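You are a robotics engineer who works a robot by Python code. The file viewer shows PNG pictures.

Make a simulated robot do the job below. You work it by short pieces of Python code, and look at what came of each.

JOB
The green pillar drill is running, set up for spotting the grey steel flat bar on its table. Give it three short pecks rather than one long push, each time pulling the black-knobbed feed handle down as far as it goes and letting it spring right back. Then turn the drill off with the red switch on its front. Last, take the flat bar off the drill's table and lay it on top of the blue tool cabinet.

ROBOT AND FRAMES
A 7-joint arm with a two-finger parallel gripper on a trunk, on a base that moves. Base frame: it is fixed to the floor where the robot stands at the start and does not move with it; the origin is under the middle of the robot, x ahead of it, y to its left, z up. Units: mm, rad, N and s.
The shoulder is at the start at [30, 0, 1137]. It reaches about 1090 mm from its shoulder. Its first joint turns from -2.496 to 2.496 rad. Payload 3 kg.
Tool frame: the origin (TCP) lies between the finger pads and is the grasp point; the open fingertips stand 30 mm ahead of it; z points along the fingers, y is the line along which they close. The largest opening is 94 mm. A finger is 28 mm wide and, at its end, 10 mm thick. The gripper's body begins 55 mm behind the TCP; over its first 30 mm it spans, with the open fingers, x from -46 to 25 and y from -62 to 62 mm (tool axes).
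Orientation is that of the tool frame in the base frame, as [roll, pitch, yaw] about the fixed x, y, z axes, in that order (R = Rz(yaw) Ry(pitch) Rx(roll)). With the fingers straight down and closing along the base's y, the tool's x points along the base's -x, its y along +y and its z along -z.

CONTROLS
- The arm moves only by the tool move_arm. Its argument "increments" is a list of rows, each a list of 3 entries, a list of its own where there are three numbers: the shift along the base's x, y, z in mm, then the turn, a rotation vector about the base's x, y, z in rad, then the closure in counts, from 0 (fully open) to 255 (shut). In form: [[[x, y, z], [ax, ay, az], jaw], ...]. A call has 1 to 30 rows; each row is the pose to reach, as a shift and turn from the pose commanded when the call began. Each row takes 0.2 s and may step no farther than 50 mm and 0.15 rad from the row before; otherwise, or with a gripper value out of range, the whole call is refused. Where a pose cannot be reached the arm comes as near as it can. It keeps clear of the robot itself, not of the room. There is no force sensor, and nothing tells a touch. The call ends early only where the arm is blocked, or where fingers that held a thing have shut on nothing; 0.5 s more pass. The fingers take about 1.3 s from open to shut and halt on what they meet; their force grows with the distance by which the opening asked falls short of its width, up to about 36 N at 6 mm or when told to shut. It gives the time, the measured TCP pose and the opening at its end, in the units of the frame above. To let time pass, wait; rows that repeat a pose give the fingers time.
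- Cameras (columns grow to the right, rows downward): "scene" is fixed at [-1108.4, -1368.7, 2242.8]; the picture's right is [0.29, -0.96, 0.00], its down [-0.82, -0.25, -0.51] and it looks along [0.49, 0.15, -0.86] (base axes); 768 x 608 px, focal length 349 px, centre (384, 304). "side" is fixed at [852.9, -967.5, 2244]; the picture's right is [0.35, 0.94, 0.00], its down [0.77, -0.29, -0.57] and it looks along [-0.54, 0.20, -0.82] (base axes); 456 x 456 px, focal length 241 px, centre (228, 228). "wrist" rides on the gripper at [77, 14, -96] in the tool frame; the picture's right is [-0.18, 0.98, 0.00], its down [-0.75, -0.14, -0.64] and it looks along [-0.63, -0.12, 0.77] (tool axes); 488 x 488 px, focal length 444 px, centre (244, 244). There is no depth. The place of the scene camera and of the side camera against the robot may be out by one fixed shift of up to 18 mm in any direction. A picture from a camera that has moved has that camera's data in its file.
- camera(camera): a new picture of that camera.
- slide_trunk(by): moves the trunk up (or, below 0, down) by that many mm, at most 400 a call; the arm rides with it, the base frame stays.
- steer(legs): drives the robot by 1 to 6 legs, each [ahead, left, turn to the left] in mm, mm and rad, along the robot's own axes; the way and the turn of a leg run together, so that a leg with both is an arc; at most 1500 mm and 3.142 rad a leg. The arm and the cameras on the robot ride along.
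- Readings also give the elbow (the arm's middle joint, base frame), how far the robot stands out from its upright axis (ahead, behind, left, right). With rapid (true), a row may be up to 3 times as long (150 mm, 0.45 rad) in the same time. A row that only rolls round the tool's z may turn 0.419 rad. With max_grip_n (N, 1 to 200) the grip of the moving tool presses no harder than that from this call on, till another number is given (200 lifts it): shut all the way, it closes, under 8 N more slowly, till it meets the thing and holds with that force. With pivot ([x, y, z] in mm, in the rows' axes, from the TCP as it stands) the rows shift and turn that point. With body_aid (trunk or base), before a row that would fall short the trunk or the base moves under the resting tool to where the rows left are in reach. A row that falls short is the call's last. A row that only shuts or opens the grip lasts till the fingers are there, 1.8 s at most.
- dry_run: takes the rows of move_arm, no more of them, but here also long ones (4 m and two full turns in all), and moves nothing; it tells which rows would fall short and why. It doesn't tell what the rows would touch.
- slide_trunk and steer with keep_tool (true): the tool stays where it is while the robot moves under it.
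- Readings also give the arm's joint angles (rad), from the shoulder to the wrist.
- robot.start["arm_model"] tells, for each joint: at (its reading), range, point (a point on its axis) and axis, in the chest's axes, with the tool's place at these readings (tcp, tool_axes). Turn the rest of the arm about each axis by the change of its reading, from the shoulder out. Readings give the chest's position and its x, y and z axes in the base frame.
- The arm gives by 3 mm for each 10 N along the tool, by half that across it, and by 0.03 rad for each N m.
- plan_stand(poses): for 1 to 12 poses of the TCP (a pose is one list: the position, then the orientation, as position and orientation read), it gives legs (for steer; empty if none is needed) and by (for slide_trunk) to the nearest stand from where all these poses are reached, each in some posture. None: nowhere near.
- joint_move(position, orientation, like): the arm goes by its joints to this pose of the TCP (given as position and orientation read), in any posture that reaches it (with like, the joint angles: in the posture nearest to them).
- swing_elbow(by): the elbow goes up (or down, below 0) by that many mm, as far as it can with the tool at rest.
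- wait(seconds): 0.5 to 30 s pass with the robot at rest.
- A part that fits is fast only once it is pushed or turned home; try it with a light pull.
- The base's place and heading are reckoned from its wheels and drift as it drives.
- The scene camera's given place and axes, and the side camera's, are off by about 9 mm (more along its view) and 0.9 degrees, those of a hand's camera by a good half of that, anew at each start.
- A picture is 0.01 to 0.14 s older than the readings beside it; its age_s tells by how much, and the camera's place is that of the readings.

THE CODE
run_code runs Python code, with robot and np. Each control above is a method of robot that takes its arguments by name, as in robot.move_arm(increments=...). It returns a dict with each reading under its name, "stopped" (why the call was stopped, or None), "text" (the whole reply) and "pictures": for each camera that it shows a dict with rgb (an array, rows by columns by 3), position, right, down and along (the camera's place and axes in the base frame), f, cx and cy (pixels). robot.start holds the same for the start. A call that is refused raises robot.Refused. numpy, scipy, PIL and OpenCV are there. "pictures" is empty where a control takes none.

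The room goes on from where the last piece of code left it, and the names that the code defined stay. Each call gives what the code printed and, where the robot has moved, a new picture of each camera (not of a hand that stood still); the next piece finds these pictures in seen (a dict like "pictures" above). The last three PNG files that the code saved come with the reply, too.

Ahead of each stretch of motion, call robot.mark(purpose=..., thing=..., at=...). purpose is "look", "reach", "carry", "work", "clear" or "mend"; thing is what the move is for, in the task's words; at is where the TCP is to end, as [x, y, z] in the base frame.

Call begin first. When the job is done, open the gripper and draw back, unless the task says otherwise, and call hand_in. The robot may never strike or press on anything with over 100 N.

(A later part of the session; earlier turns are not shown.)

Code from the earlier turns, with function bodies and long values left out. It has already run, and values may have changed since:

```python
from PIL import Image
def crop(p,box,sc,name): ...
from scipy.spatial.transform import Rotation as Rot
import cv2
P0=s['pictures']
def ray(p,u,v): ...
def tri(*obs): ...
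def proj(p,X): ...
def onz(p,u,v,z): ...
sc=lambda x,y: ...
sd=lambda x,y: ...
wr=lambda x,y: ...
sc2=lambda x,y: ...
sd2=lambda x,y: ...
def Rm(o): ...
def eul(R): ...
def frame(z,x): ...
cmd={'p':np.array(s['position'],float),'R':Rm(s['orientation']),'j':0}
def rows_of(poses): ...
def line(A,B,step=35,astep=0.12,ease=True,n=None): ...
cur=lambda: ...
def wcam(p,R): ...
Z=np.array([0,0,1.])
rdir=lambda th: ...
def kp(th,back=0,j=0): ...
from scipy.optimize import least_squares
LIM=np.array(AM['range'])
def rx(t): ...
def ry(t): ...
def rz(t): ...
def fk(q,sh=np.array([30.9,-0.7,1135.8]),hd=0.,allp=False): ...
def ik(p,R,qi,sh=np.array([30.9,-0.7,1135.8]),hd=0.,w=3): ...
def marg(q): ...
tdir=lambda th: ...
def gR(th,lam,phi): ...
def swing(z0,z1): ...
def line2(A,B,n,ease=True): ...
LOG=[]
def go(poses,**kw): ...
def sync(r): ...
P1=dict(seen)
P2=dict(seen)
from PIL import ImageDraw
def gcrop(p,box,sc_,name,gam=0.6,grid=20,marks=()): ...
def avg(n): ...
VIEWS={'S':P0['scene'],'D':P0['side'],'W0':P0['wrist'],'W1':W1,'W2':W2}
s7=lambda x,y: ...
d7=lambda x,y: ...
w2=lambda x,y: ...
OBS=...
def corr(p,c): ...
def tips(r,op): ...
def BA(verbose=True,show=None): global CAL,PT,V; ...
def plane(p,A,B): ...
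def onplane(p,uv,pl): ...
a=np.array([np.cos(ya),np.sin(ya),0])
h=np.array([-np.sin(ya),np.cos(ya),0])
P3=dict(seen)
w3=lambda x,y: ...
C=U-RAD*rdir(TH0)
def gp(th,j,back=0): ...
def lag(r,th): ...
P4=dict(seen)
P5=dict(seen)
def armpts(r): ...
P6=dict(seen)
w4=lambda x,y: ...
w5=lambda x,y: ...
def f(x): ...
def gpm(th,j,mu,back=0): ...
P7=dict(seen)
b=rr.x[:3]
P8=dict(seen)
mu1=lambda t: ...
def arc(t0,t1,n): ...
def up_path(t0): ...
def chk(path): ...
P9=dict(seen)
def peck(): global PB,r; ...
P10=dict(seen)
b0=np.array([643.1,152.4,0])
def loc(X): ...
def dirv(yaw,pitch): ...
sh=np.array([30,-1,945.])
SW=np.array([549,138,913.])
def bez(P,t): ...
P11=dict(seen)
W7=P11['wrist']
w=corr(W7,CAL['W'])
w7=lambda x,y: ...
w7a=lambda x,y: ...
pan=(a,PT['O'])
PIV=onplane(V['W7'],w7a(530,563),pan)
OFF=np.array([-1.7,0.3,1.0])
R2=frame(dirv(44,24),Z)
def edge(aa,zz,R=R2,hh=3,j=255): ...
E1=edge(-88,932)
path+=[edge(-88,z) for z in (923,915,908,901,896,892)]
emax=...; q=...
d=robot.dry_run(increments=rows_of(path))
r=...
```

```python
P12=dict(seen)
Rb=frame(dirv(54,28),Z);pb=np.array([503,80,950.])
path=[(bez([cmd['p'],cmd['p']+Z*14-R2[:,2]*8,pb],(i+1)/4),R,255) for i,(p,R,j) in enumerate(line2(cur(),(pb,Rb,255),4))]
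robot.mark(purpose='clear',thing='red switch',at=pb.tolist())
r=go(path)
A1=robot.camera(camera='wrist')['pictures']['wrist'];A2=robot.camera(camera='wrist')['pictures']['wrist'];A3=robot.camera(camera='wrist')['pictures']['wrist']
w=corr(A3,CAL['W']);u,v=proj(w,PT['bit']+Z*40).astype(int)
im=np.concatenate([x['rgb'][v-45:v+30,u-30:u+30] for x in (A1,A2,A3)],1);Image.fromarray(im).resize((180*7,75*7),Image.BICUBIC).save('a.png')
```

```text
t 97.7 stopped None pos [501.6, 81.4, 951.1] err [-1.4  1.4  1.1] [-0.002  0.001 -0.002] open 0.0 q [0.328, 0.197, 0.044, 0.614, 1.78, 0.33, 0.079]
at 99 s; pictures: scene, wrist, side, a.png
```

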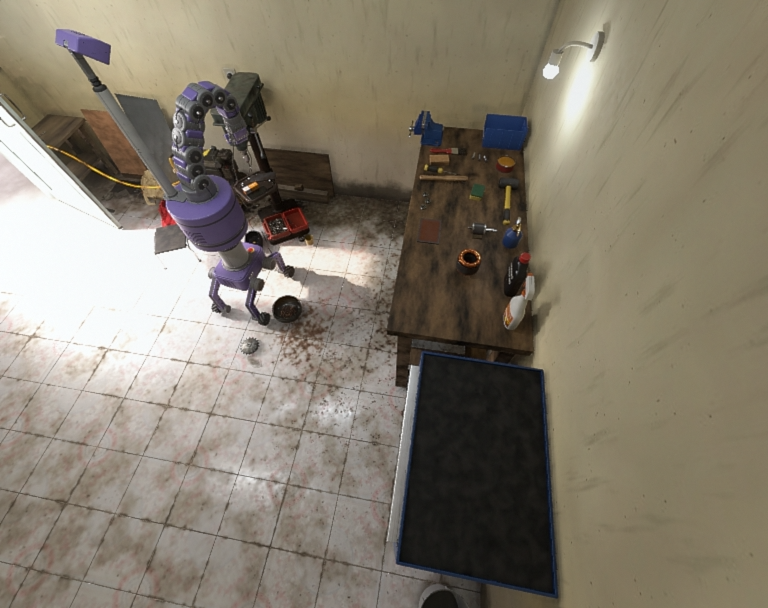

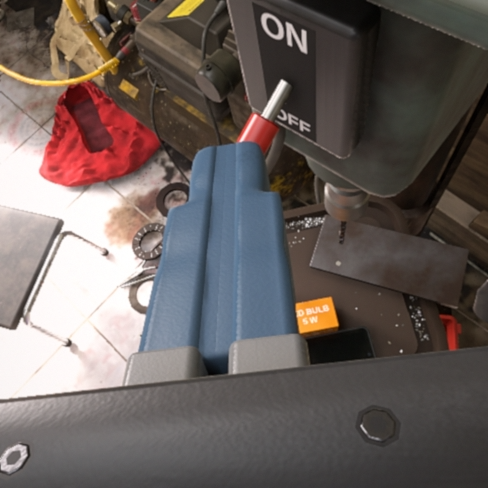

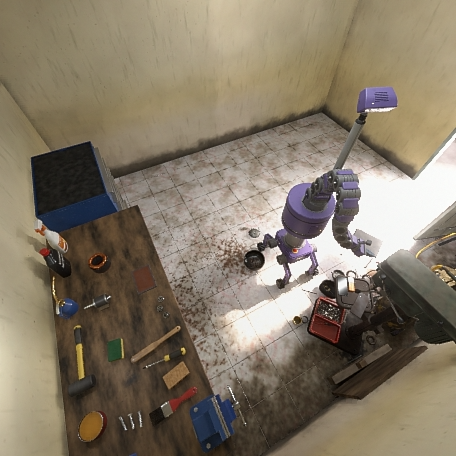

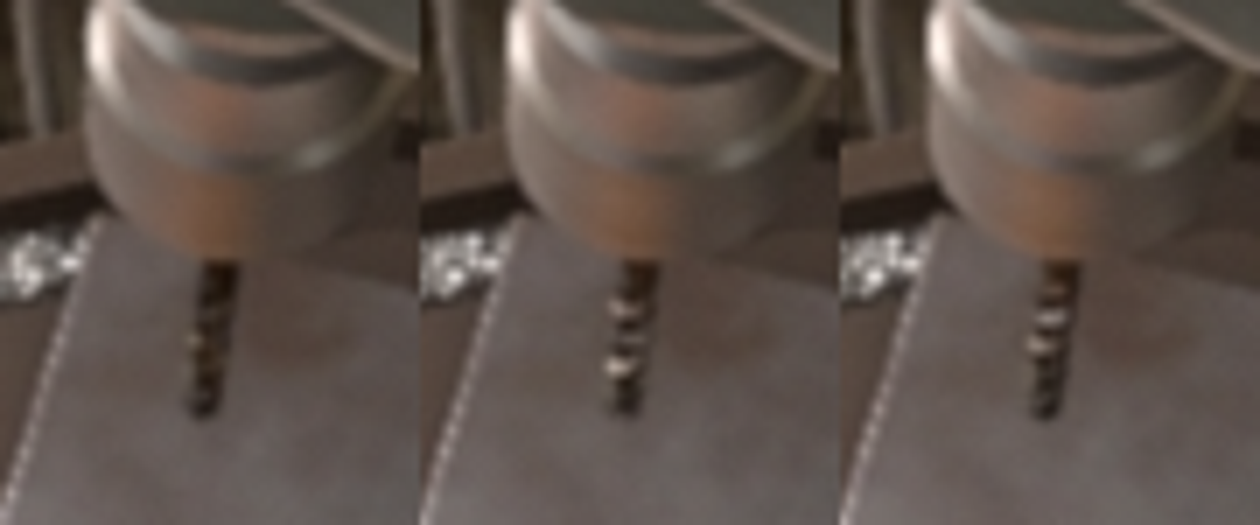

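```python
P13=dict(seen)
def topview(p,box,z,name,mm=2.0,polys=(),gam=1.0):
    x0,x1,y0,y1=box;xs=np.arange(x1,x0,-mm);ys=np.arange(y1,y0,-mm);X,Y=np.meshgrid(xs,ys,indexing='ij')
    uv=proj(p,np.stack([X,Y,np.full_like(X,z)],-1)).astype(np.float32)-.5
    im=cv2.remap((255*(p['rgb']/255.)**gam).astype(np.uint8),uv[...,0],uv[...,1],cv2.INTER_CUBIC);im=Image.fromarray(im);d=ImageDraw.Draw(im)
    f=lambda x,y:((y1-y)/mm,(x1-x)/mm);g=200 if mm>=1 else 50
    for x in range(-(-x0//g)*g,x1,g):
        d.text((2,f(x,0)[1]),str(x),fill=(255,0,0))
        for y in range(-(-y0//g)*g,y1,g):
            u,v=f(x,y);d.line([u-3,v,u+3,v],fill=(255,0,0));d.line([u,v-3,u,v+3],fill=(255,0,0));d.text((u,2),str(y),fill=(255,0,0))
    for P in polys:d.line([f(*q[:2]) for q in P],fill=(0,160,0))
    im.save(name)
Sn=corr(P13['scene'],CAL['S']);Dn_=corr(P13['side'],CAL['D'])
topview(Sn,(-1300,1200,-1600,800),0,'a.png',2.2);topview(Dn_,(-1300,1200,-1600,800),0,'b.png',2.2)
import time
def bitpics(n=4):
    As=[]
    for i in range(n): time.sleep(0.7);As.append(robot.camera(camera='wrist')['pictures']['wrist'])
    w=corr(As[-1],CAL['W']);u,v=proj(w,PT['bit']+Z*40).astype(int)
    im=np.concatenate([x['rgb'][v-35:v+30,u-20:u+20] for x in As],1);Image.fromarray(im).resize((im.shape[1]*7,65*7),Image.BICUBIC).save('c.png')
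bitpics()
```

```text
at 99 s; pictures: a.png, b.png, c.png
```

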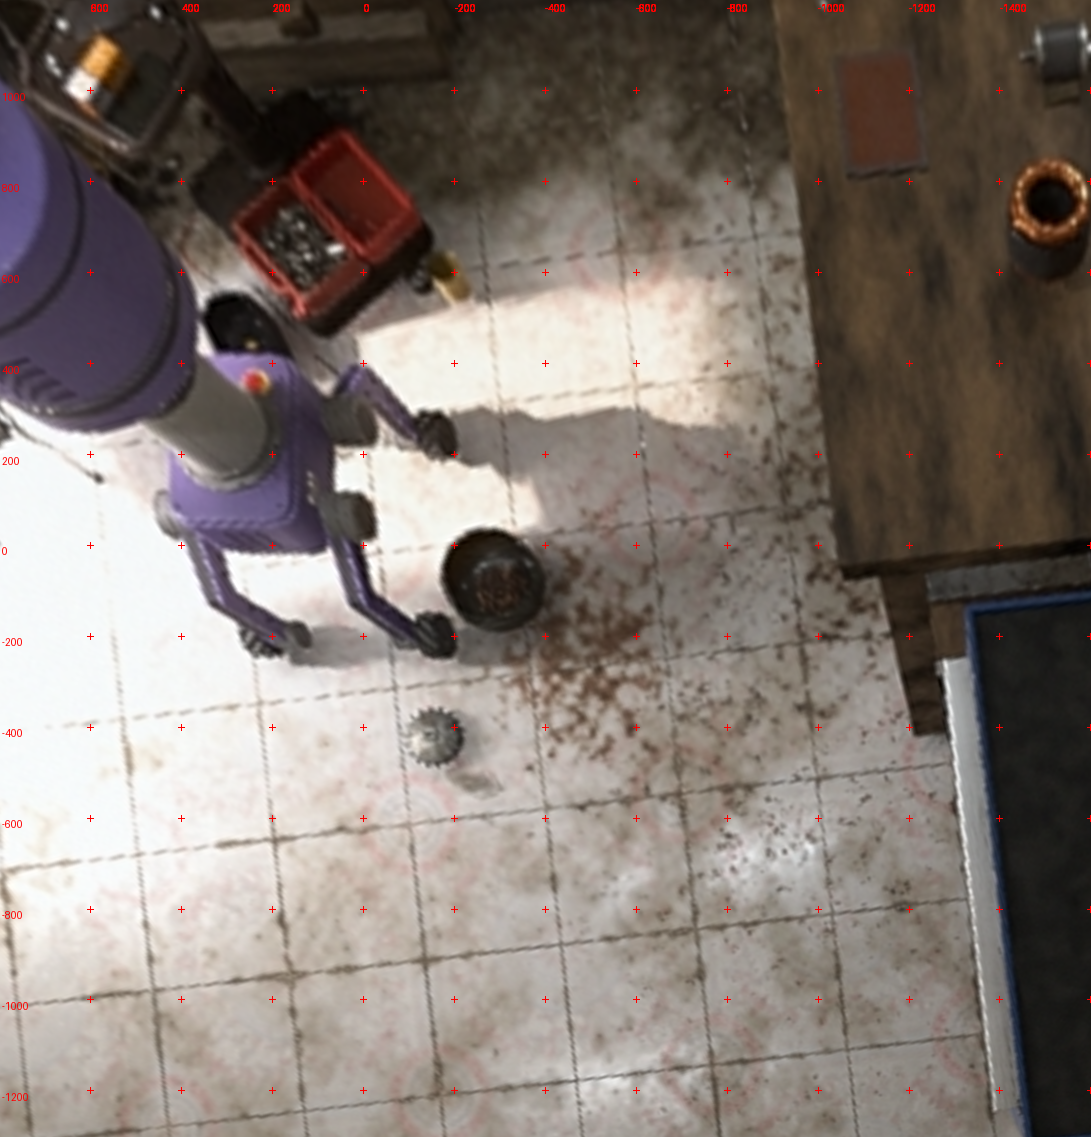

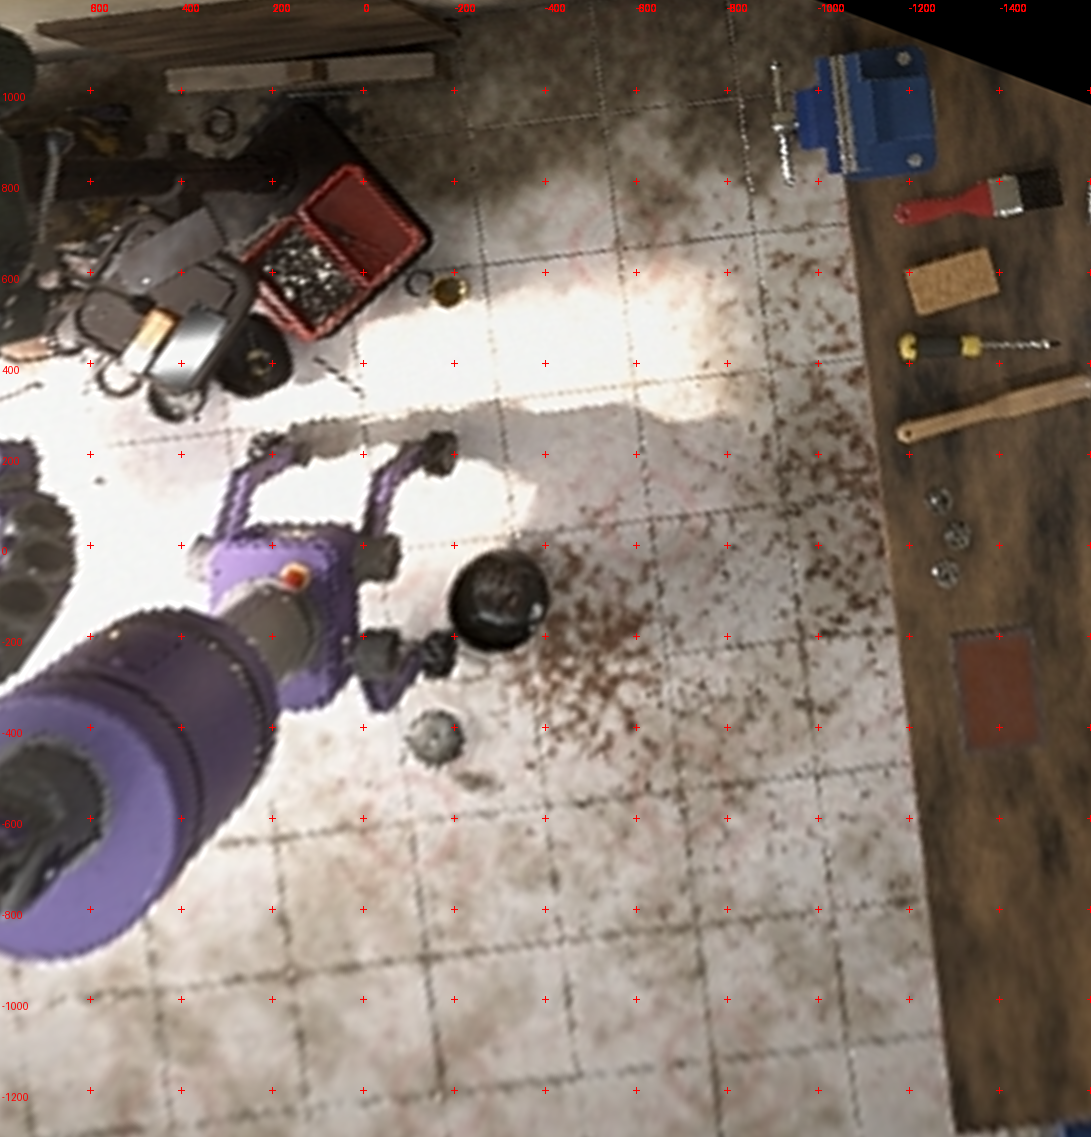

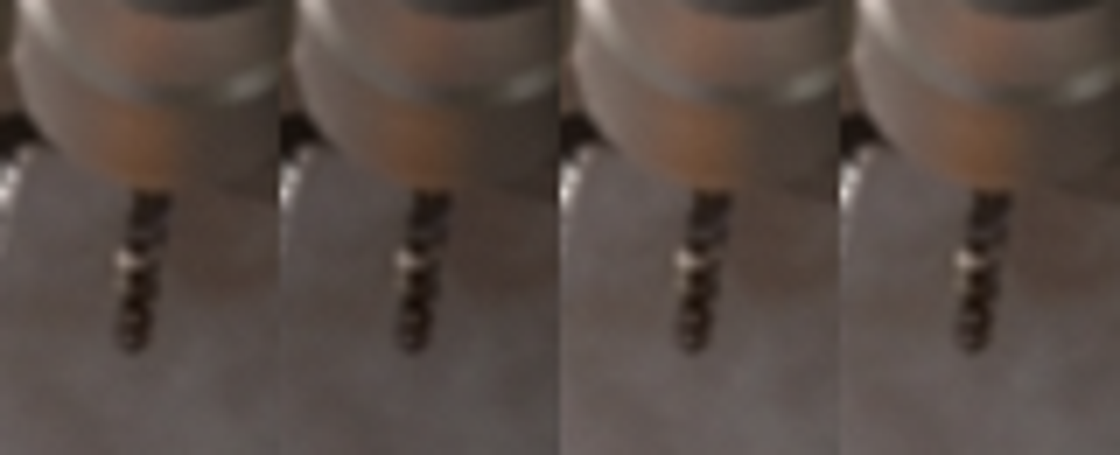

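```python
ALL=[P1,P2,P3,P4,P5,P6,P7,P8,P9,P10,P11,P12,P13]
def med(n,Ps,c):
    p=corr(P0[n],CAL[c]);p['rgb']=np.median([P[n]['rgb'].astype(float) for P in Ps],0);return p
SM,DM=med('scene',ALL,'S'),med('side',[P0,P1,P2,P3,P4,P9,P10,P11,P12,P13],'D')
gcrop(SM,(195,220,335,365),8,'a.png',0.8,10);gcrop(DM,(235,215,345,335),10,'b.png',0.8,10)
gcrop(V['W2'],(280,130,488,380),4,'c.png',1.0,20)
```

```text
at 99 s; pictures: a.png, b.png, c.png
```

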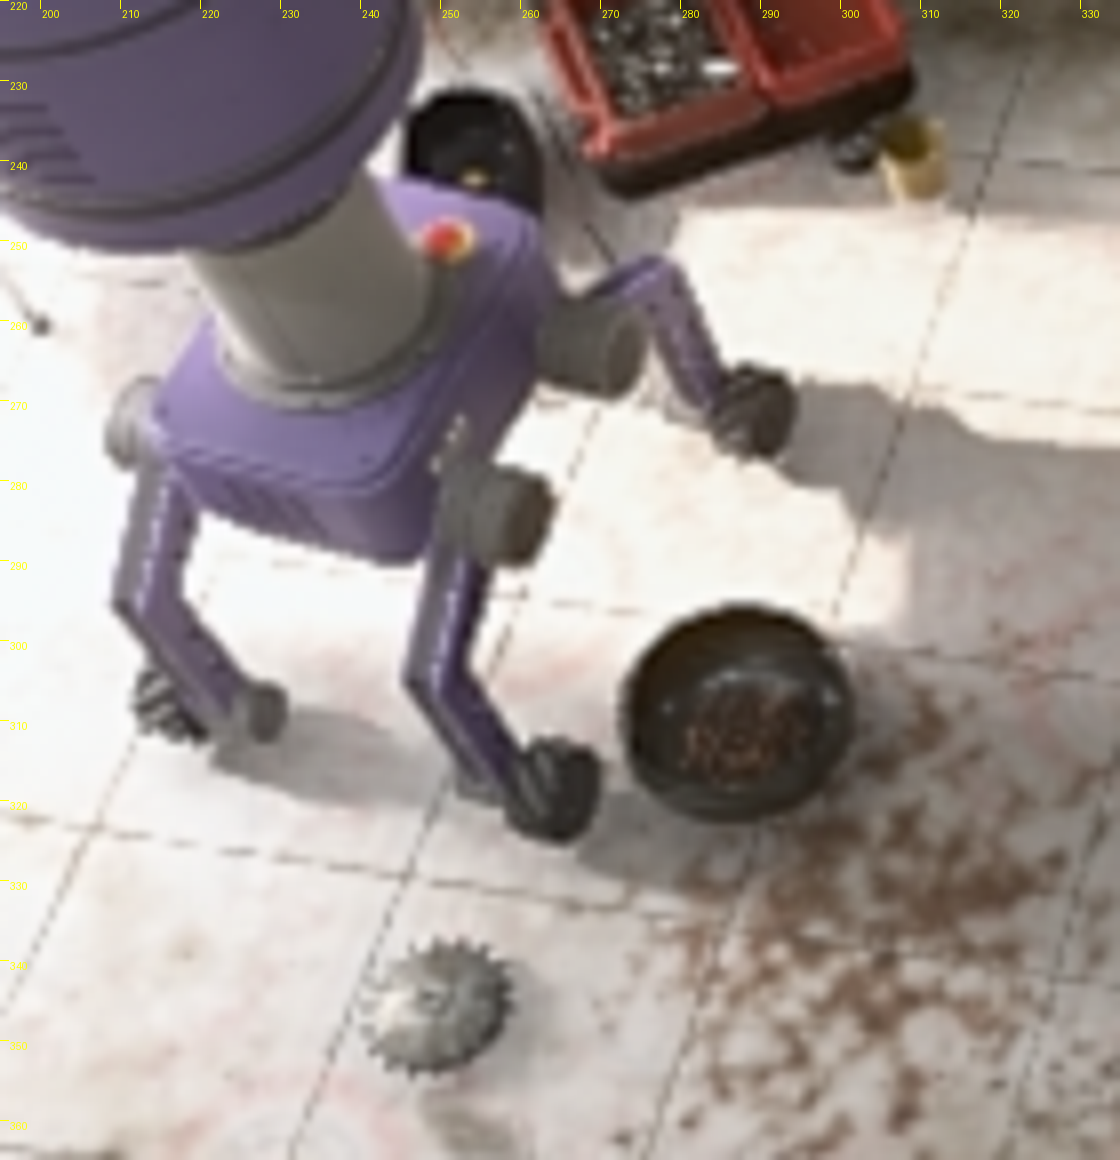

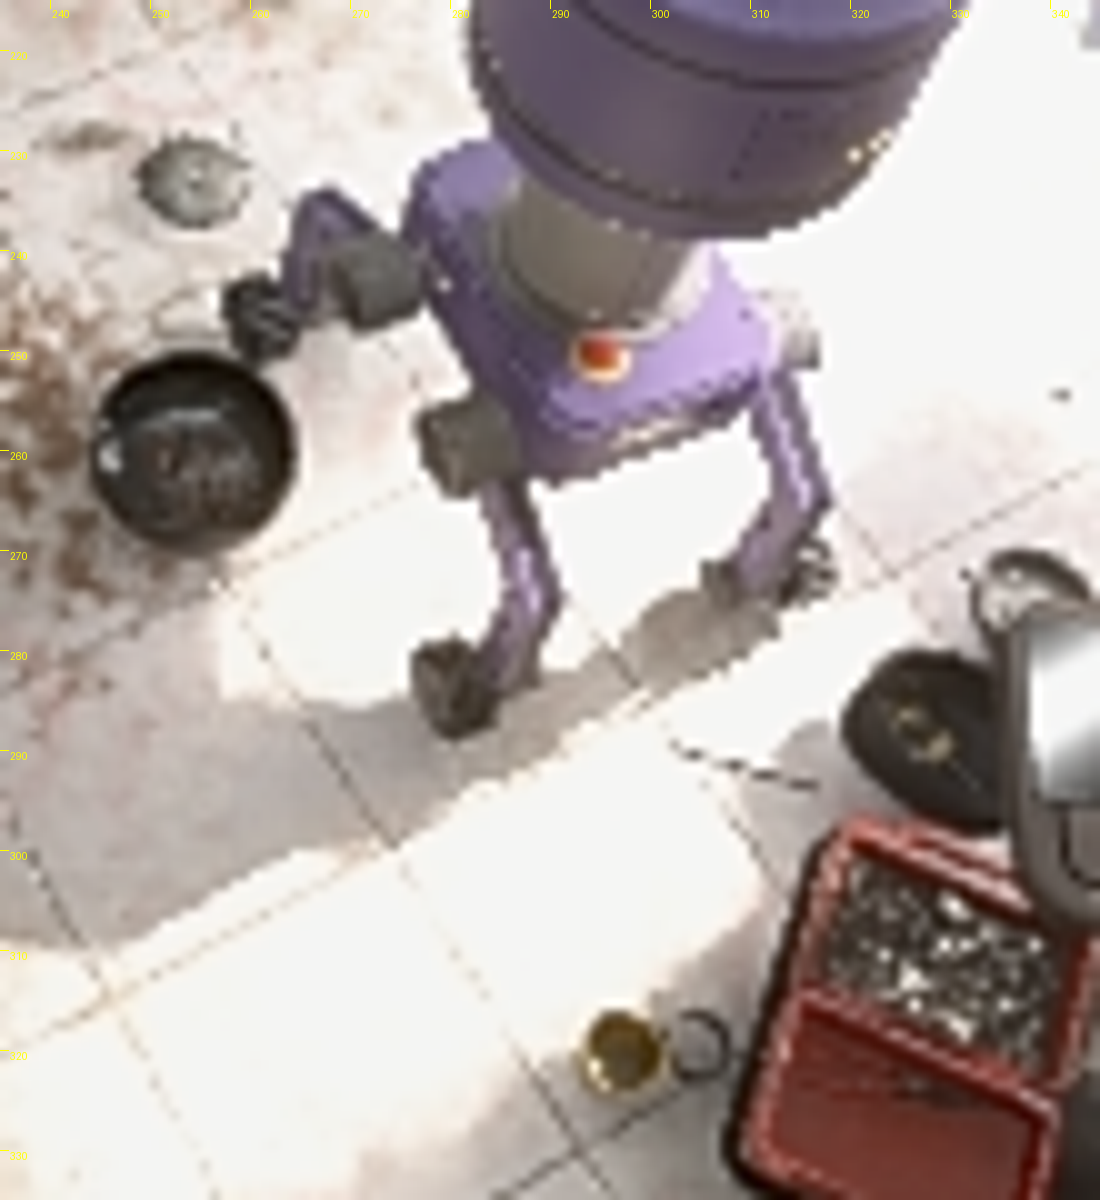

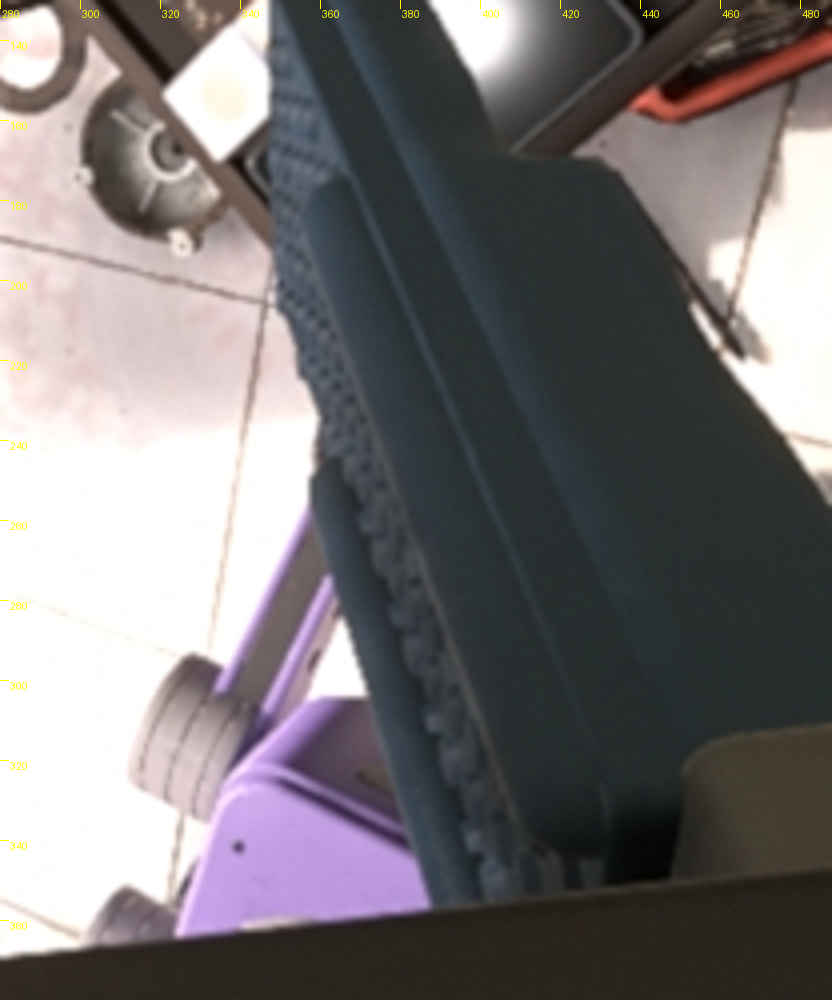

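```python
s8=lambda x,y:(SM,195+x/8,220+y/8);d10=lambda x,y:(DM,235+x/10,215+y/10)
for nm,A_,B_ in [('FR',(755,412),(456,690)),('RR',(555,790),(260,318)),('kneeFR',(655,270),(535,597)),('kneeRR',(435,672),(322,205)),('bowl',(738,711),(195,449)),('gear',(437,1003),(193,183)),('cup',(910,143),(622,1050)),('ring',(860,145),(697,1045)),('pan',(474,178),(922,730)),('estop',(447,237),(600,351)),('stool',(42,326),(1060,395))]:
    print(nm,tri(s8(*A_),d10(*B_)))
print('RL',onz(*s8(172,705),38),'FL',onz(*d10(800,568),38))
print('bowl',[onz(*s8(*q),50) for q in [(620,711),(857,711),(738,603),(738,820)]])
print('gear',[onz(*s8(*q),15) for q in [(360,1010),(516,1000),(440,935),(437,1078)]])
print('cup',[onz(*d10(*q),55) for q in [(580,1050),(665,1050),(622,1010),(622,1093)]])
print('rod',onz(*d10(672,745),4),onz(*d10(818,786),4),onz(V['W2'],280+743/4,130+356/4,4))
print('pan',[onz(*d10(*q),25) for q in [(842,730),(870,675),(920,650),(880,795)]])
print('drill base',[onz(*s8(*q),0) for q in [(625,198),(910,105)]])
print('FRwheel ext',[onz(*d10(*q),38) for q in [(412,680),(500,700),(450,640),(462,738)]])
print('bench',tri((SM,387.5,333),(DM,138,205.5)),onz(SM,396,386,0),onz(SM,421,127,860),onz(DM,240,456,860))
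# underside of the head, W6
pc=(h,b0+3*h)
print('quill housing bottom',[loc(onplane(V['W6'],uv,(dirv(50,0),b0))) for uv in [(41,160),(170,165),(41,97),(68,200)]])
print('head bottom edge (h=-55)',[loc(onplane(V['W6'],uv,(h,b0-55*h))) for uv in [(60,92),(180,110),(345,128),(358,100)]])
print('column',[loc(onplane(V['W6'],uv,(h,b0))) for uv in [(250,330)]])
gcrop(P6['side'],(270,170,390,310),8,'a.png',0.7,10,proj(V['D'],armpts([x for x in LOG if abs(x['time_s']-42.5)<.05][0])))
```

```text
FR (array([ 218.3, -182.3,   43.3]), [1.0, 1.0])
RR (array([-216.1, -182.4,   47.8]), [1.0, 1.0])
kneeFR (array([ 221.8, -141. ,  240.4]), [4.7, 4.7])
kneeRR (array([-218. , -138.2,  237.8]), [0.5, 0.5])
bowl (array([ -99. , -310.3,   52.7]), [0.3, 0.3])
gear (array([-419.9, -159.1,    7.5]), [2.7, 2.7])
cup (array([ 564.8, -206.6,   58.3]), [0.5, 0.5])
ring (array([ 580. , -131.4,   17.3]), [2.8, 2.8])
pan (array([409.7, 211.1,  48.2]), [2.5, 2.5])
estop (array([ 95.8, -52.9, 409.7]), [1.3, 1.3])
stool (array([144.3, 575.9,   8.3]), [1.3, 1.3])
RL [-226.8  201.2   38. ] FL [224.9 196.9  38. ]
bowl [array([-126.7, -205.6,   50. ]), array([ -68.6, -413.6,   50. ]), array([   8.8, -261.4,   50. ]), array([-200.4, -355.4,   50. ])]
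gear [array([-446.6,  -98.5,   15. ]), array([-401. , -225.4,   15. ]), array([-362.6, -132.3,   15. ]), array([-485.6, -192.8,   15. ])]
cup [array([ 551.5, -240.1,   55. ]), array([ 577.8, -171. ,   55. ]), array([ 534.9, -188.7,   55. ]), array([ 595.7, -224.1,   55. ])]
rod [329.1  -0.1   4. ] [413.2 108.2   4. ] [328.8  -7.2   4. ]
pan [array([378.7, 149.6,  25. ]), array([341.1, 205.6,  25. ]), array([336.5, 265.4,  25. ]), array([445.4, 147.5,  25. ])]
drill base [array([460.8,  83.7,   0. ]), array([ 658.6, -154.6,    0. ])]
FRwheel ext [array([ 192.6, -214. ,   38. ]), array([ 240.3, -145. ,   38. ]), array([ 169.4, -160.8,   38. ]), array([ 260.7, -196.6,   38. ])]
bench (array([ -461.9, -1173.7,   856.7]), [0.9, 0.9]) [ -417.9 -1213.4     0. ] [1027.7 -979.   860. ] [1064.6 -990.9  860. ]
quill housing bottom [array([-25.8,  29.1, 765.2]), array([ 22.7, -25.6, 770.1]), array([-25.5,  28.9, 799.9]), array([-15.8,  17.9, 743.2])]
head bottom edge (h=-55) [array([-69.1, -55. , 803.9]), array([ -3.8, -55. , 802.3]), array([205.2, -55. , 802.8]), array([223.3, -55. , 827.9])]
column [array([183.4,  -0. , 593.2])]
at 99 s; pictures: a.png
```

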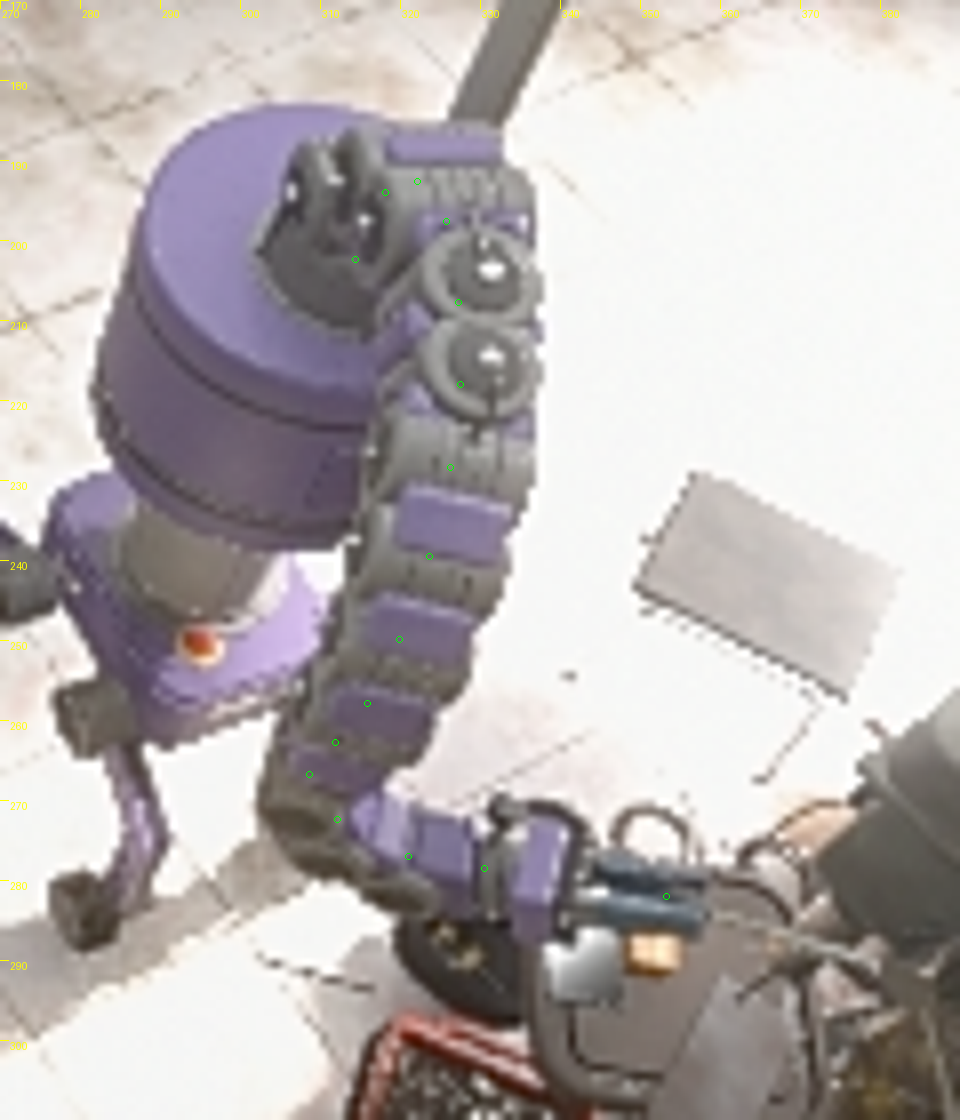

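```python
cs=np.array([PT[k] for k in('c1','c2','c3','c4')]);BC=cs.mean(0)
bd=(cs[2]+cs[3]-cs[0]-cs[1]);bd[2]=0;bd/=np.linalg.norm(bd);wd=np.cross(bd,Z);print(BC,bd,np.degrees(np.arctan2(bd[1],bd[0])))
def dseg(P,A,B):
    A=np.array(A,float);v=np.array(B,float)-A;t=np.clip((P-A)@v/(v@v),0,1);return np.linalg.norm(P-A-t[:,None]*v,axis=1)
def dbox(Pl,lo,hi):
    d=np.maximum(np.array(lo)-Pl,Pl-np.array(hi));return np.linalg.norm(np.maximum(d,0),axis=1)+np.minimum(d.max(1),0)
b1=np.array([642,155.3,0]);HUB=C+48*h
def drill_d(P):
    Pl=np.stack([(P-b1)@a,(P-b1)@h,P[:,2]],1)
    ds={'head':dbox(Pl,[-66,-62,798],[420,62,960]),'cover':dbox(Pl,[-80,-90,958],[480,90,1035]),'sw':dbox(Pl,[-100,-10,875],[-60,10,905]),'quill':dseg(P,b1+Z*790,b1+Z*800)-45,'chuck':dseg(P,b1+Z*640,b1+Z*780)-26,'bit':dseg(P,b1+Z*571,b1+Z*640)-4,'col':dseg(P,b1+185*a,b1+185*a+800*Z)-45,'hub':dseg(P,HUB,HUB+40*h)-30}
    for k in('up','down','back'):ds[k]=np.minimum(dseg(P,PT[k],HUB)-6,np.linalg.norm(P-PT[k],axis=1)-22)
    return ds
def body(q,sh,hd):
    p,R,ps=fk(q,sh,hd,True)
    P=list(ps[:15])+list((ps[:14]+ps[1:15])/2);rad=[58]*11+[46]*4+[58]*10+[46]*4
    for X,rr_ in [((-10,0,-100),42)]+[((x,y,z),12) for x in(-36,15) for y in(-52,0,52) for z in(-65,-95)]+[((77,14,-100),24)]+[((0,y,z),15) for y in(-52,52) for z in(-40,-10,16)]:
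        P.append(p+R@np.array(X));rad.append(rr_)
    return np.array(P),np.array(rad)
def clear(q,sh,hd):
    P,rad=body(q,sh,hd);ds={k:(v-rad).min() for k,v in drill_d(P).items()};k=min(ds,key=ds.get);return round(ds[k]),k
def barpose(tau,dz=0,back=0,s_=0,j=0):
    t=np.radians(tau);z=bd*np.sin(t)-Z*np.cos(t);R=frame(z,bd)
    corner=np.array([BC[0],BC[1],ZT+dz])+bd*s_
    return (corner-(30+back)*z+14*R[:,0],R,j)
ZT=491.5
def ik3(p,R,q3,sh,hd):
    az=np.arctan2(p[1]-sh[1]-100,p[0]-sh[0]+60)
    qi=np.array([hd-az-q3*1.2,.6,q3,.2,1.2,.3,1.0])
    def f(q):
        pp,RR=fk(q,sh,hd);return np.r_[pp-p,200*Rot.from_matrix(RR@R.T).as_rotvec(),300*(q[2]-q3)]
    r_=least_squares(f,np.clip(qi,LIM[:,0]+1e-3,LIM[:,1]-1e-3),bounds=(LIM[:,0],LIM[:,1]),max_nfev=40);return r_.x,np.linalg.norm(r_.fun[:6])
for xy in [(30,0),(90,-30),(150,-70),(200,-120),(240,-190),(260,-260),(280,-340)]:
    sh_=np.array([*xy,909.])
    for tau in (25,35,45):
        p,R,_=barpose(tau);out=[]
        for q3 in (-0.2,0,0.2):
            q,e=ik3(p+[0,0,3],R,q3,sh_,0);out.append((round(e),*clear(q,sh_,0)))
            if q3==0:qq=q
        print(xy,tau,out,qq.round(2))
```

```text
[692.30837126 117.73318631 496.81218578] [-0.48776197  0.87297667  0.        ] 119.19358799642994
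(30, 0) 25 [(45, -42, 'chuck'), (38, -42, 'down'), (43, -40, 'chuck')] [-0.03  0.65  0.    0.04  0.4   0.38  0.93]
(30, 0) 35 [(62, -35, 'down'), (56, -29, 'down'), (60, -34, 'down')] [0.02 0.65 0.   0.05 0.53 0.39 0.84]
(30, 0) 45 [(82, -32, 'down'), (76, -25, 'down'), (80, -29, 'down')] [0.06 0.65 0.01 0.05 0.63 0.41 0.77]
(90, -30) 25 [(14, -22, 'down'), (6, -24, 'down'), (12, -32, 'down')] [-0.07  0.65  0.    0.06  0.42  0.39  0.93]
(90, -30) 35 [(32, -6, 'chuck'), (24, -1, 'chuck'), (29, -4, 'chuck')] [-0.02  0.65  0.    0.07  0.55  0.41  0.83]
(90, -30) 45 [(51, 5, 'chuck'), (45, 10, 'chuck'), (49, 7, 'chuck')] [0.03 0.65 0.   0.07 0.66 0.42 0.74]
(150, -70) 25 [(0, -6, 'down'), (0, -10, 'down'), (0, -25, 'cover')] [-0.15  0.59  0.    0.17  0.52  0.31  0.84]
(150, -70) 35 [(5, 16, 'chuck'), (0, 20, 'chuck'), (2, 9, 'cover')] [-0.07  0.63  0.    0.11  0.6   0.39  0.79]
(150, -70) 45 [(24, 26, 'chuck'), (16, 31, 'chuck'), (21, 28, 'chuck')] [-0.02  0.65  0.    0.1   0.7   0.42  0.71]
(200, -120) 25 [(0, -11, 'up'), (0, -32, 'up'), (0, -28, 'up')] [-0.25  0.56  0.    0.24  0.65  0.25  0.77]
(200, -120) 35 [(0, 20, 'chuck'), (0, 4, 'up'), (0, -4, 'up')] [-0.17  0.59  0.    0.2   0.73  0.32  0.68]
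(200, -120) 45 [(6, 38, 'col'), (0, 36, 'col'), (2, 30, 'up')] [-0.1   0.64  0.    0.14  0.77  0.4   0.67]
(240, -190) 25 [(0, -14, 'up'), (0, -36, 'up'), (0, -39, 'up')] [-0.39  0.55  0.    0.26  0.78  0.21  0.77]
(240, -190) 35 [(0, 20, 'chuck'), (0, 2, 'up'), (0, -13, 'up')] [-0.31  0.58  0.    0.23  0.87  0.28  0.65]
(240, -190) 45 [(0, 36, 'col'), (0, 36, 'col'), (0, 21, 'up')] [-0.23  0.61  0.    0.19  0.91  0.35  0.61]
(260, -260) 25 [(0, 0, 'chuck'), (0, -17, 'up'), (0, -22, 'up')] [-0.52  0.56  0.    0.24  0.78  0.21  0.91]
(260, -260) 35 [(0, 20, 'chuck'), (0, 20, 'chuck'), (0, 7, 'up')] [-0.44  0.58 -0.    0.22  0.92  0.27  0.74]
(260, -260) 45 [(0, 36, 'col'), (0, 36, 'col'), (0, 36, 'col')] [-0.36  0.62  0.    0.19  0.99  0.33  0.66]
(280, -340) 25 [(0, 0, 'chuck'), (0, 0, 'chuck'), (0, -2, 'down')] [-0.66  0.58  0.    0.19  0.72  0.23  1.14]
(280, -340) 35 [(0, 20, 'chuck'), (0, 20, 'chuck'), (0, 20, 'chuck')] [-0.58  0.6   0.    0.18  0.92  0.27  0.92]
(280, -340) 45 [(5, 38, 'col'), (0, 36, 'col'), (1, 36, 'col')] [-0.5   0.63  0.    0.15  1.03  0.32  0.8 ]
at 99 s; pictures: none, as the robot has not moved
```

```python
from scipy.optimize import differential_evolution, minimize
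OB=[(-99,-310,112,'bowl'),(-421,-160,68,'gear'),(565,-207,38,'cup'),(580,-131,33,'ring'),(410,205,68,'pan'),(420,265,85,'pan'),(144,576,12,'stool'),(330,410,65,'housing')]
OB+=[(329+84*t,-4+112*t,6,'rod') for t in np.linspace(0,1,8)]+[(470+205*t,90-235*t,20,'drillbase') for t in np.linspace(0,1,12)]
OBa=np.array([o[:3] for o in OB])
def floor_clear(poses,det=False):
    poses=np.atleast_2d(poses);d=OBa[None,:,:2]-poses[:,None,:2];c,s_=np.cos(poses[:,2:3]),np.sin(poses[:,2:3])
    x=np.abs(d[...,0]*c+d[...,1]*s_);y=np.abs(-d[...,0]*s_+d[...,1]*c)
    dx=np.abs(x-218)-44;dy=np.abs(y-153)-59
    D_=np.hypot(np.maximum(dx,0),np.maximum(dy,0))+np.minimum(np.maximum(dx,dy),0)-OBa[None,:,2]
    if det:
        o={}
        for k,v in zip(OB,D_.min(0)):o[k[3]]=min(o.get(k[3],1e9),round(v))
        return o
    return D_.min(1)
def roll(p0,legs,n=14):
    out=[np.array([p0],float)]
    for ah,lf,tn in legs:
        x,y,t=out[-1][-1];u=np.arange(1,n+1)/n;w_=tn*u
        if abs(tn)<1e-6:A_,B_=u,0*u
        else:A_,B_=np.sin(w_)/tn,(1-np.cos(w_))/tn
        dx,dy=ah*A_-lf*B_,ah*B_+lf*A_
        out.append(np.stack([x+dx*np.cos(t)-dy*np.sin(t),y+dx*np.sin(t)+dy*np.cos(t),t+w_],1))
    return np.concatenate(out)
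B0=np.array([0.8,-1.1,0.0]);print(floor_clear(B0,True))
qn=np.array(r['joint angles']);Pb,radb=body(qn,np.array([30,0,945.]),0)
def arm_clear(poses):
    c,s_=np.cos(poses[:,2:3]),np.sin(poses[:,2:3])
    P=np.stack([poses[:,0:1]+Pb[:,0]*c-Pb[:,1]*s_,poses[:,1:2]+Pb[:,0]*s_+Pb[:,1]*c,np.tile(Pb[:,2],(len(poses),1))],-1).reshape(-1,3)
    return (np.min(list(drill_d(P).values()),0).reshape(len(poses),-1)-radb).min(1)
print(arm_clear(B0[None]))
for tgt in [(200,-130),(225,-190),(245,-250),(260,-320)]:
    def cost(x,det=False):
        legs=x.reshape(-1,3);ps=roll(B0,legs);e=ps[-1];shp=e[:2]+30*np.array([np.cos(e[2]),np.sin(e[2])])
        ramp=np.minimum(1,np.arange(len(ps))/5)
        fc=floor_clear(ps)+(1-ramp)*60;ac=arm_clear(ps)+(1-ramp)*40
        if det:print(tgt,legs.round(2).tolist(),e.round(2),round(fc.min()),round(ac.min()),floor_clear(ps[5:],True))
        return -min(fc.min(),70)+max(0,45-ac.min())+max(0,np.linalg.norm(shp-tgt)-25)+0.02*np.hypot(legs[:,0],legs[:,1]).sum()+5*np.abs(legs[:,2]).sum()
    o=differential_evolution(cost,[(-50,350),(-250,250),(-1.3,0.2)]*2,seed=1,maxiter=60,popsize=12,tol=1e-3,polish=False);cost(o.x,True)
```

```text
{'bowl': 10, 'gear': 92, 'cup': 264, 'ring': 284, 'pan': 79, 'stool': 354, 'housing': 145, 'rod': 105, 'drillbase': 187}
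[10.88371824]
(200, -130) [[2.48, -122.54, -0.41], [156.09, 114.78, -0.44]] [ 170.7  -119.64   -0.85] 21 49 {'bowl': 21, 'gear': 21, 'cup': 31, 'ring': 56, 'pan': 76, 'stool': 345, 'housing': 195, 'rod': 21, 'drillbase': 130}
(225, -190) [[0.0, -121.42, -0.4], [187.64, 107.45, -0.61]] [ 186.11 -158.57   -1.01] 21 48 {'bowl': 21, 'gear': 21, 'cup': 42, 'ring': 97, 'pan': 77, 'stool': 363, 'housing': 191, 'rod': 22, 'drillbase': 154}
(245, -250) [[-1.12, -113.66, -0.38], [250.85, 70.63, -0.71]] [ 206.91 -225.22   -1.09] 21 48 {'bowl': 21, 'gear': 23, 'cup': 55, 'ring': 107, 'pan': 75, 'stool': 390, 'housing': 216, 'rod': 21, 'drillbase': 148}
(260, -320) [[15.64, -64.08, -0.57], [315.15, 27.07, -0.55]] [ 223.34 -282.04   -1.13] -3 49 {'bowl': -3, 'gear': 31, 'cup': 63, 'ring': 115, 'pan': 62, 'stool': 367, 'housing': 215, 'rod': -3, 'drillbase': 129}
at 99 s; pictures: none, as the robot has not moved
```

```python
def fmat(poses):
    d=OBa[None,:,:2]-poses[:,None,:2];c,s_=np.cos(poses[:,2:3]),np.sin(poses[:,2:3])
    x=np.abs(d[...,0]*c+d[...,1]*s_);y=np.abs(-d[...,0]*s_+d[...,1]*c)
    dx=np.abs(x-218)-43;dy=np.abs(y-176)-35;dx2=np.abs(x-218)-28;dy2=np.abs(y-125)-30
    f=lambda dx,dy:np.hypot(np.maximum(dx,0),np.maximum(dy,0))+np.minimum(np.maximum(dx,dy),0)
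    return np.minimum(f(dx,dy),f(dx2,dy2))-OBa[None,:,2]
def wheels(ps):
    c,s_=np.cos(ps[:,2]),np.sin(ps[:,2])
    return [np.stack([ps[:,0]+x*c-y*s_,ps[:,1]+x*s_+y*c],1) for x,y in((218,-183),(218,183),(-218,183),(-218,-183))]
def summ(M):
    o={}
    for k,v in zip(OB,M.min(0)):o[k[3]]=min(o.get(k[3],1e9),round(v))
    return o
SOL={}
for tgt in [(195,-120),(220,-185),(245,-260)]:
    def cost(x,det=False):
        legs=x.reshape(-1,3);ps=roll(B0,legs,10);e=ps[-1];shp=e[:2]+30*np.array([np.cos(e[2]),np.sin(e[2])])
        M=fmat(ps);rrw=wheels(ps)[3];trav=np.r_[0,np.cumsum(np.linalg.norm(np.diff(rrw,axis=0),axis=1))]
        M[:,0]+=np.maximum(0,70-0.7*trav)
        if det:print(tgt,legs.round(2).tolist(),e.round(2),summ(M),arm_clear(ps).round()[:12])
        return -min(M.min(),75)+max(0,np.linalg.norm(shp-tgt)-20)+0.02*np.hypot(legs[:,0],legs[:,1]).sum()+4*np.abs(legs[:,2]).sum()
    for seed in (1,2):
        o=differential_evolution(cost,[(-60,250),(-200,200),(-1.0,0.3)]*3,seed=seed,maxiter=220,popsize=12,tol=1e-4,polish=False,recombination=.9);cost(o.x,True);SOL[tgt,seed]=o.x.reshape(-1,3)
```

```text
(195, -120) [[-9.64, -151.08, -0.3], [67.16, 35.2, -0.38], [49.88, 109.99, -0.01]] [152.62 -95.63  -0.69] {'bowl': 41, 'gear': 41, 'cup': 89, 'ring': 64, 'pan': 76, 'stool': 335, 'housing': 146, 'rod': 41, 'drillbase': 92} [ 11.  22.  48.  78. 101. 117. 138. 161. 186. 213. 240. 251.]
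(195, -120) [[-9.38, -145.08, -0.29], [15.65, -17.13, -0.1], [103.23, 159.64, -0.48]] [155.72 -97.11  -0.87] {'bowl': 42, 'gear': 42, 'cup': 54, 'ring': 67, 'pan': 76, 'stool': 326, 'housing': 146, 'rod': 42, 'drillbase': 132} [ 11.  21.  46.  75.  99. 114. 133. 155. 179. 204. 230. 236.]
(220, -185) [[-15.91, -118.95, -0.23], [9.24, -35.15, -0.08], [165.46, 152.5, -0.84]] [ 189.17 -150.     -1.15] {'bowl': 43, 'gear': 43, 'cup': 64, 'ring': 114, 'pan': 68, 'stool': 355, 'housing': 146, 'rod': 43, 'drillbase': 141} [ 11.  18.  37.  59.  83. 104. 116. 131. 148. 167. 187. 192.]
(220, -185) [[-15.87, -118.91, -0.23], [9.2, -35.21, -0.08], [165.44, 152.6, -0.84]] [ 189.21 -149.91   -1.15] {'bowl': 43, 'gear': 43, 'cup': 64, 'ring': 114, 'pan': 68, 'stool': 355, 'housing': 146, 'rod': 43, 'drillbase': 141} [ 11.  18.  37.  59.  83. 104. 116. 131. 148. 167. 187. 192.]
(245, -260) [[-4.48, -136.77, -0.32], [119.81, 47.46, -0.71], [103.28, 88.77, -0.0]] [ 224.39 -214.95   -1.03] {'bowl': 35, 'gear': 37, 'cup': 48, 'ring': 119, 'pan': 75, 'stool': 355, 'housing': 146, 'rod': 35, 'drillbase': 141} [ 11.  21.  47.  77.  98. 114. 134. 157. 182. 209. 236. 256.]
(245, -260) [[-4.9, -135.29, -0.33], [118.11, 45.56, -0.7], [105.61, 90.86, -0.0]] [ 224.39 -214.94   -1.03] {'bowl': 35, 'gear': 35, 'cup': 48, 'ring': 119, 'pan': 74, 'stool': 355, 'housing': 146, 'rod': 35, 'drillbase': 141} [ 11.  21.  48.  77.  98. 114. 134. 158. 183. 209. 237. 257.]
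at 99 s; pictures: none, as the robot has not moved
```

```python
import matplotlib
```

```text
Traceback (most recent call last):
  File "code47", line 2, in <module>
    import matplotlib
ModuleNotFoundError: No module named 'matplotlib'
at 99 s; pictures: none, as the robot has not moved
```

```python
ben=np.array([-462,-1174.]);bn=np.array([-0.1295,0.9916])
def bench_clear(ps): return np.min([(w_-ben)@bn for w_ in wheels(ps)],0)-55
LEG1=SOL[(220,-185),1];B1=roll(B0,LEG1)[-1]
for nm,goal,bnds in [('gap',(250,-700),[(-60,450),(-250,250),(-1.0,0.8)]*3),('over',(-420,-780),[(-200,200),(-700,150),(-0.9,0.9)]*3)]:
    def cost(x,det=False):
        legs=x.reshape(-1,3);ps=roll(B1,legs,16);e=ps[-1];M=fmat(ps)
        if det:print(nm,legs.round(2).tolist(),e.round(2),summ(M),bench_clear(ps).min().round())
        return -min(M[2:].min(),75)+max(0,np.linalg.norm(e[:2]-goal)-100)+max(0,80-bench_clear(ps).min())+0.01*np.hypot(legs[:,0],legs[:,1]).sum()+3*np.abs(legs[:,2]).sum()
    for seed in (1,2,3):
        o=differential_evolution(cost,bnds,seed=seed,maxiter=250,popsize=12,tol=1e-4,polish=False,recombination=.9);cost(o.x,True);SOL[nm,seed]=o.x.reshape(-1,3)
def circ(o): t=np.linspace(0,2*np.pi,24);return np.stack([o[0]+o[2]*np.cos(t),o[1]+o[2]*np.sin(t)],1)
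topview(SM,(-700,900,-1100,500),0,'a.png',1.5,wheels(roll(B0,np.r_[LEG1,SOL['gap',1]]))+[circ(o) for o in OB])
```

```text
gap [[14.98, -158.88, 0.07], [164.69, 4.16, -1.0], [89.95, 249.99, -0.22]] [ 208.38 -609.1    -2.3 ] {'bowl': 58, 'gear': 106, 'cup': 70, 'ring': 123, 'pan': 68, 'stool': 410, 'housing': 177, 'rod': 58, 'drillbase': 141} 137.0
gap [[44.81, -152.48, -0.05], [171.49, -0.29, -1.0], [50.98, 249.91, -0.07]] [ 212.86 -607.17   -2.27] {'bowl': 57, 'gear': 140, 'cup': 70, 'ring': 123, 'pan': 68, 'stool': 410, 'housing': 177, 'rod': 57, 'drillbase': 141} 137.0
gap [[-0.59, -162.18, 0.13], [164.37, 6.99, -1.0], [104.79, 249.98, -0.31]] [ 207.57 -609.45   -2.33] {'bowl': 58, 'gear': 89, 'cup': 70, 'ring': 123, 'pan': 68, 'stool': 410, 'housing': 177, 'rod': 58, 'drillbase': 141} 138.0
over [[-130.19, -137.52, 0.67], [0.0, -428.54, 0.0], [-60.83, -229.13, -0.0]] [-350.37 -708.33   -0.47] {'bowl': 44, 'gear': 44, 'cup': 66, 'ring': 119, 'pan': 68, 'stool': 365, 'housing': 177, 'rod': 61, 'drillbase': 141} 118.0
over [[-110.02, -20.5, 0.46], [-0.54, -612.47, 0.16], [-36.31, -165.03, -0.0]] [-353.42 -705.45   -0.52] {'bowl': 42, 'gear': 42, 'cup': 44, 'ring': 78, 'pan': 68, 'stool': 323, 'housing': 169, 'rod': 42, 'drillbase': 111} 118.0
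over [[-109.87, -153.21, 0.62], [0.03, -140.46, 0.0], [-0.13, -519.17, -0.0]] [-328.45 -739.83   -0.53] {'bowl': 44, 'gear': 44, 'cup': 70, 'ring': 123, 'pan': 68, 'stool': 373, 'housing': 177, 'rod': 70, 'drillbase': 141} 80.0
at 99 s; pictures: a.png
```

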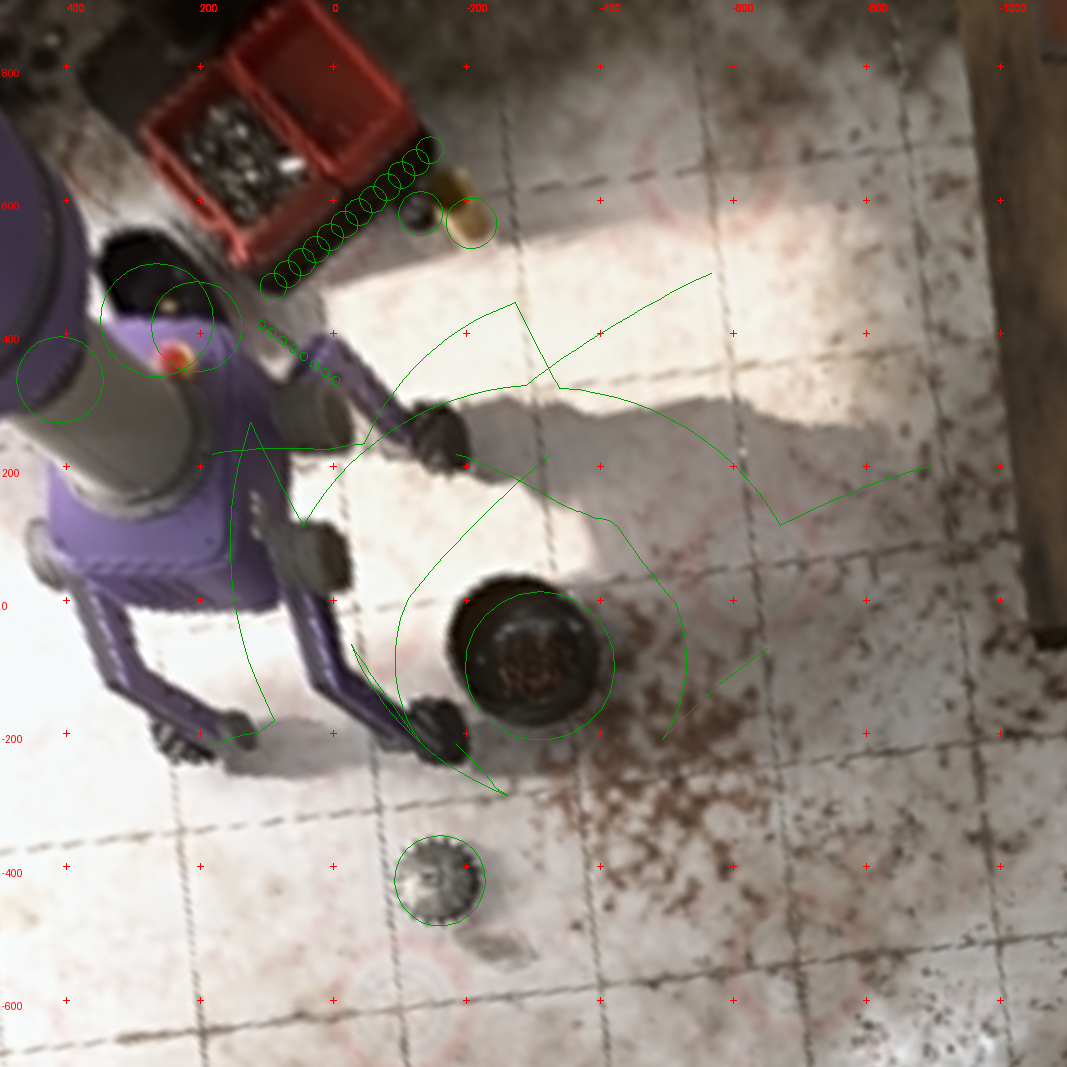

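```python
for lg in ([-10,-150,-0.31],[-22,-146,-0.32],[-30,-140,-0.33]):
    ps=roll(B0,[lg],12);M=fmat(ps);print(lg,ps[-1].round(2),M[:,0].round(),summ(M),arm_clear(ps).round()[:5])
lg=[-20,-146,-0.32]
robot.mark(purpose='reach',thing='grey steel flat bar',at=barpose(38)[0].round().tolist())
r=robot.steer(legs=[lg]);print(r['text']);print(roll(B0,[lg])[-1])
```

```text
[-10, -150, -0.31] [ -32.11 -147.17   -0.31] [11.  9.  9.  9. 10. 13. 16. 20. 26. 31. 38. 43. 49.] {'bowl': 9, 'gear': 38, 'cup': 265, 'ring': 284, 'pan': 76, 'stool': 355, 'housing': 146, 'rod': 41, 'drillbase': 169} [11. 19. 39. 64. 90.]
[-22, -146, -0.32] [ -43.99 -141.13   -0.32] [11. 11. 11. 13. 15. 19. 24. 29. 36. 43. 50. 57. 62.] {'bowl': 11, 'gear': 23, 'cup': 265, 'ring': 285, 'pan': 77, 'stool': 355, 'housing': 146, 'rod': 51, 'drillbase': 175} [11. 19. 40. 65. 91.]
[-30, -140, -0.33] [ -51.55 -133.67   -0.33] [11. 12. 13. 16. 20. 24. 30. 36. 44. 51. 60. 58. 51.] {'bowl': 11, 'gear': 12, 'cup': 265, 'ring': 285, 'pan': 78, 'stool': 355, 'housing': 146, 'rod': 57, 'drillbase': 178} [11. 20. 41. 66. 92.]
time_s: 101.2
position: [458.0, -226.1, 950.3]
orientation: [3.14, -1.08, 0.616]
opening: 0.0
joint angles: [0.328, 0.197, 0.044, 0.614, 1.78, 0.33, 0.08]
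elbow: [237.5, -360.8, 1285.3]
trunk travel left (down, up): [-37.0, 353.0]
robot x, y, heading: [-45.7, -143.4, -0.327]
stands out: [528.0, 298.0, 264.0, 271.0]
chest position: [-40.8, -143.7, 1028.6]
chest axes: [[0.9469, -0.3217, -0.002], [0.3217, 0.9469, 0.0003], [0.0018, -0.0009, 1.0]]
[ -42.02175054 -141.44820691   -0.32      ]
at 101 s; pictures: scene, wrist, side
```

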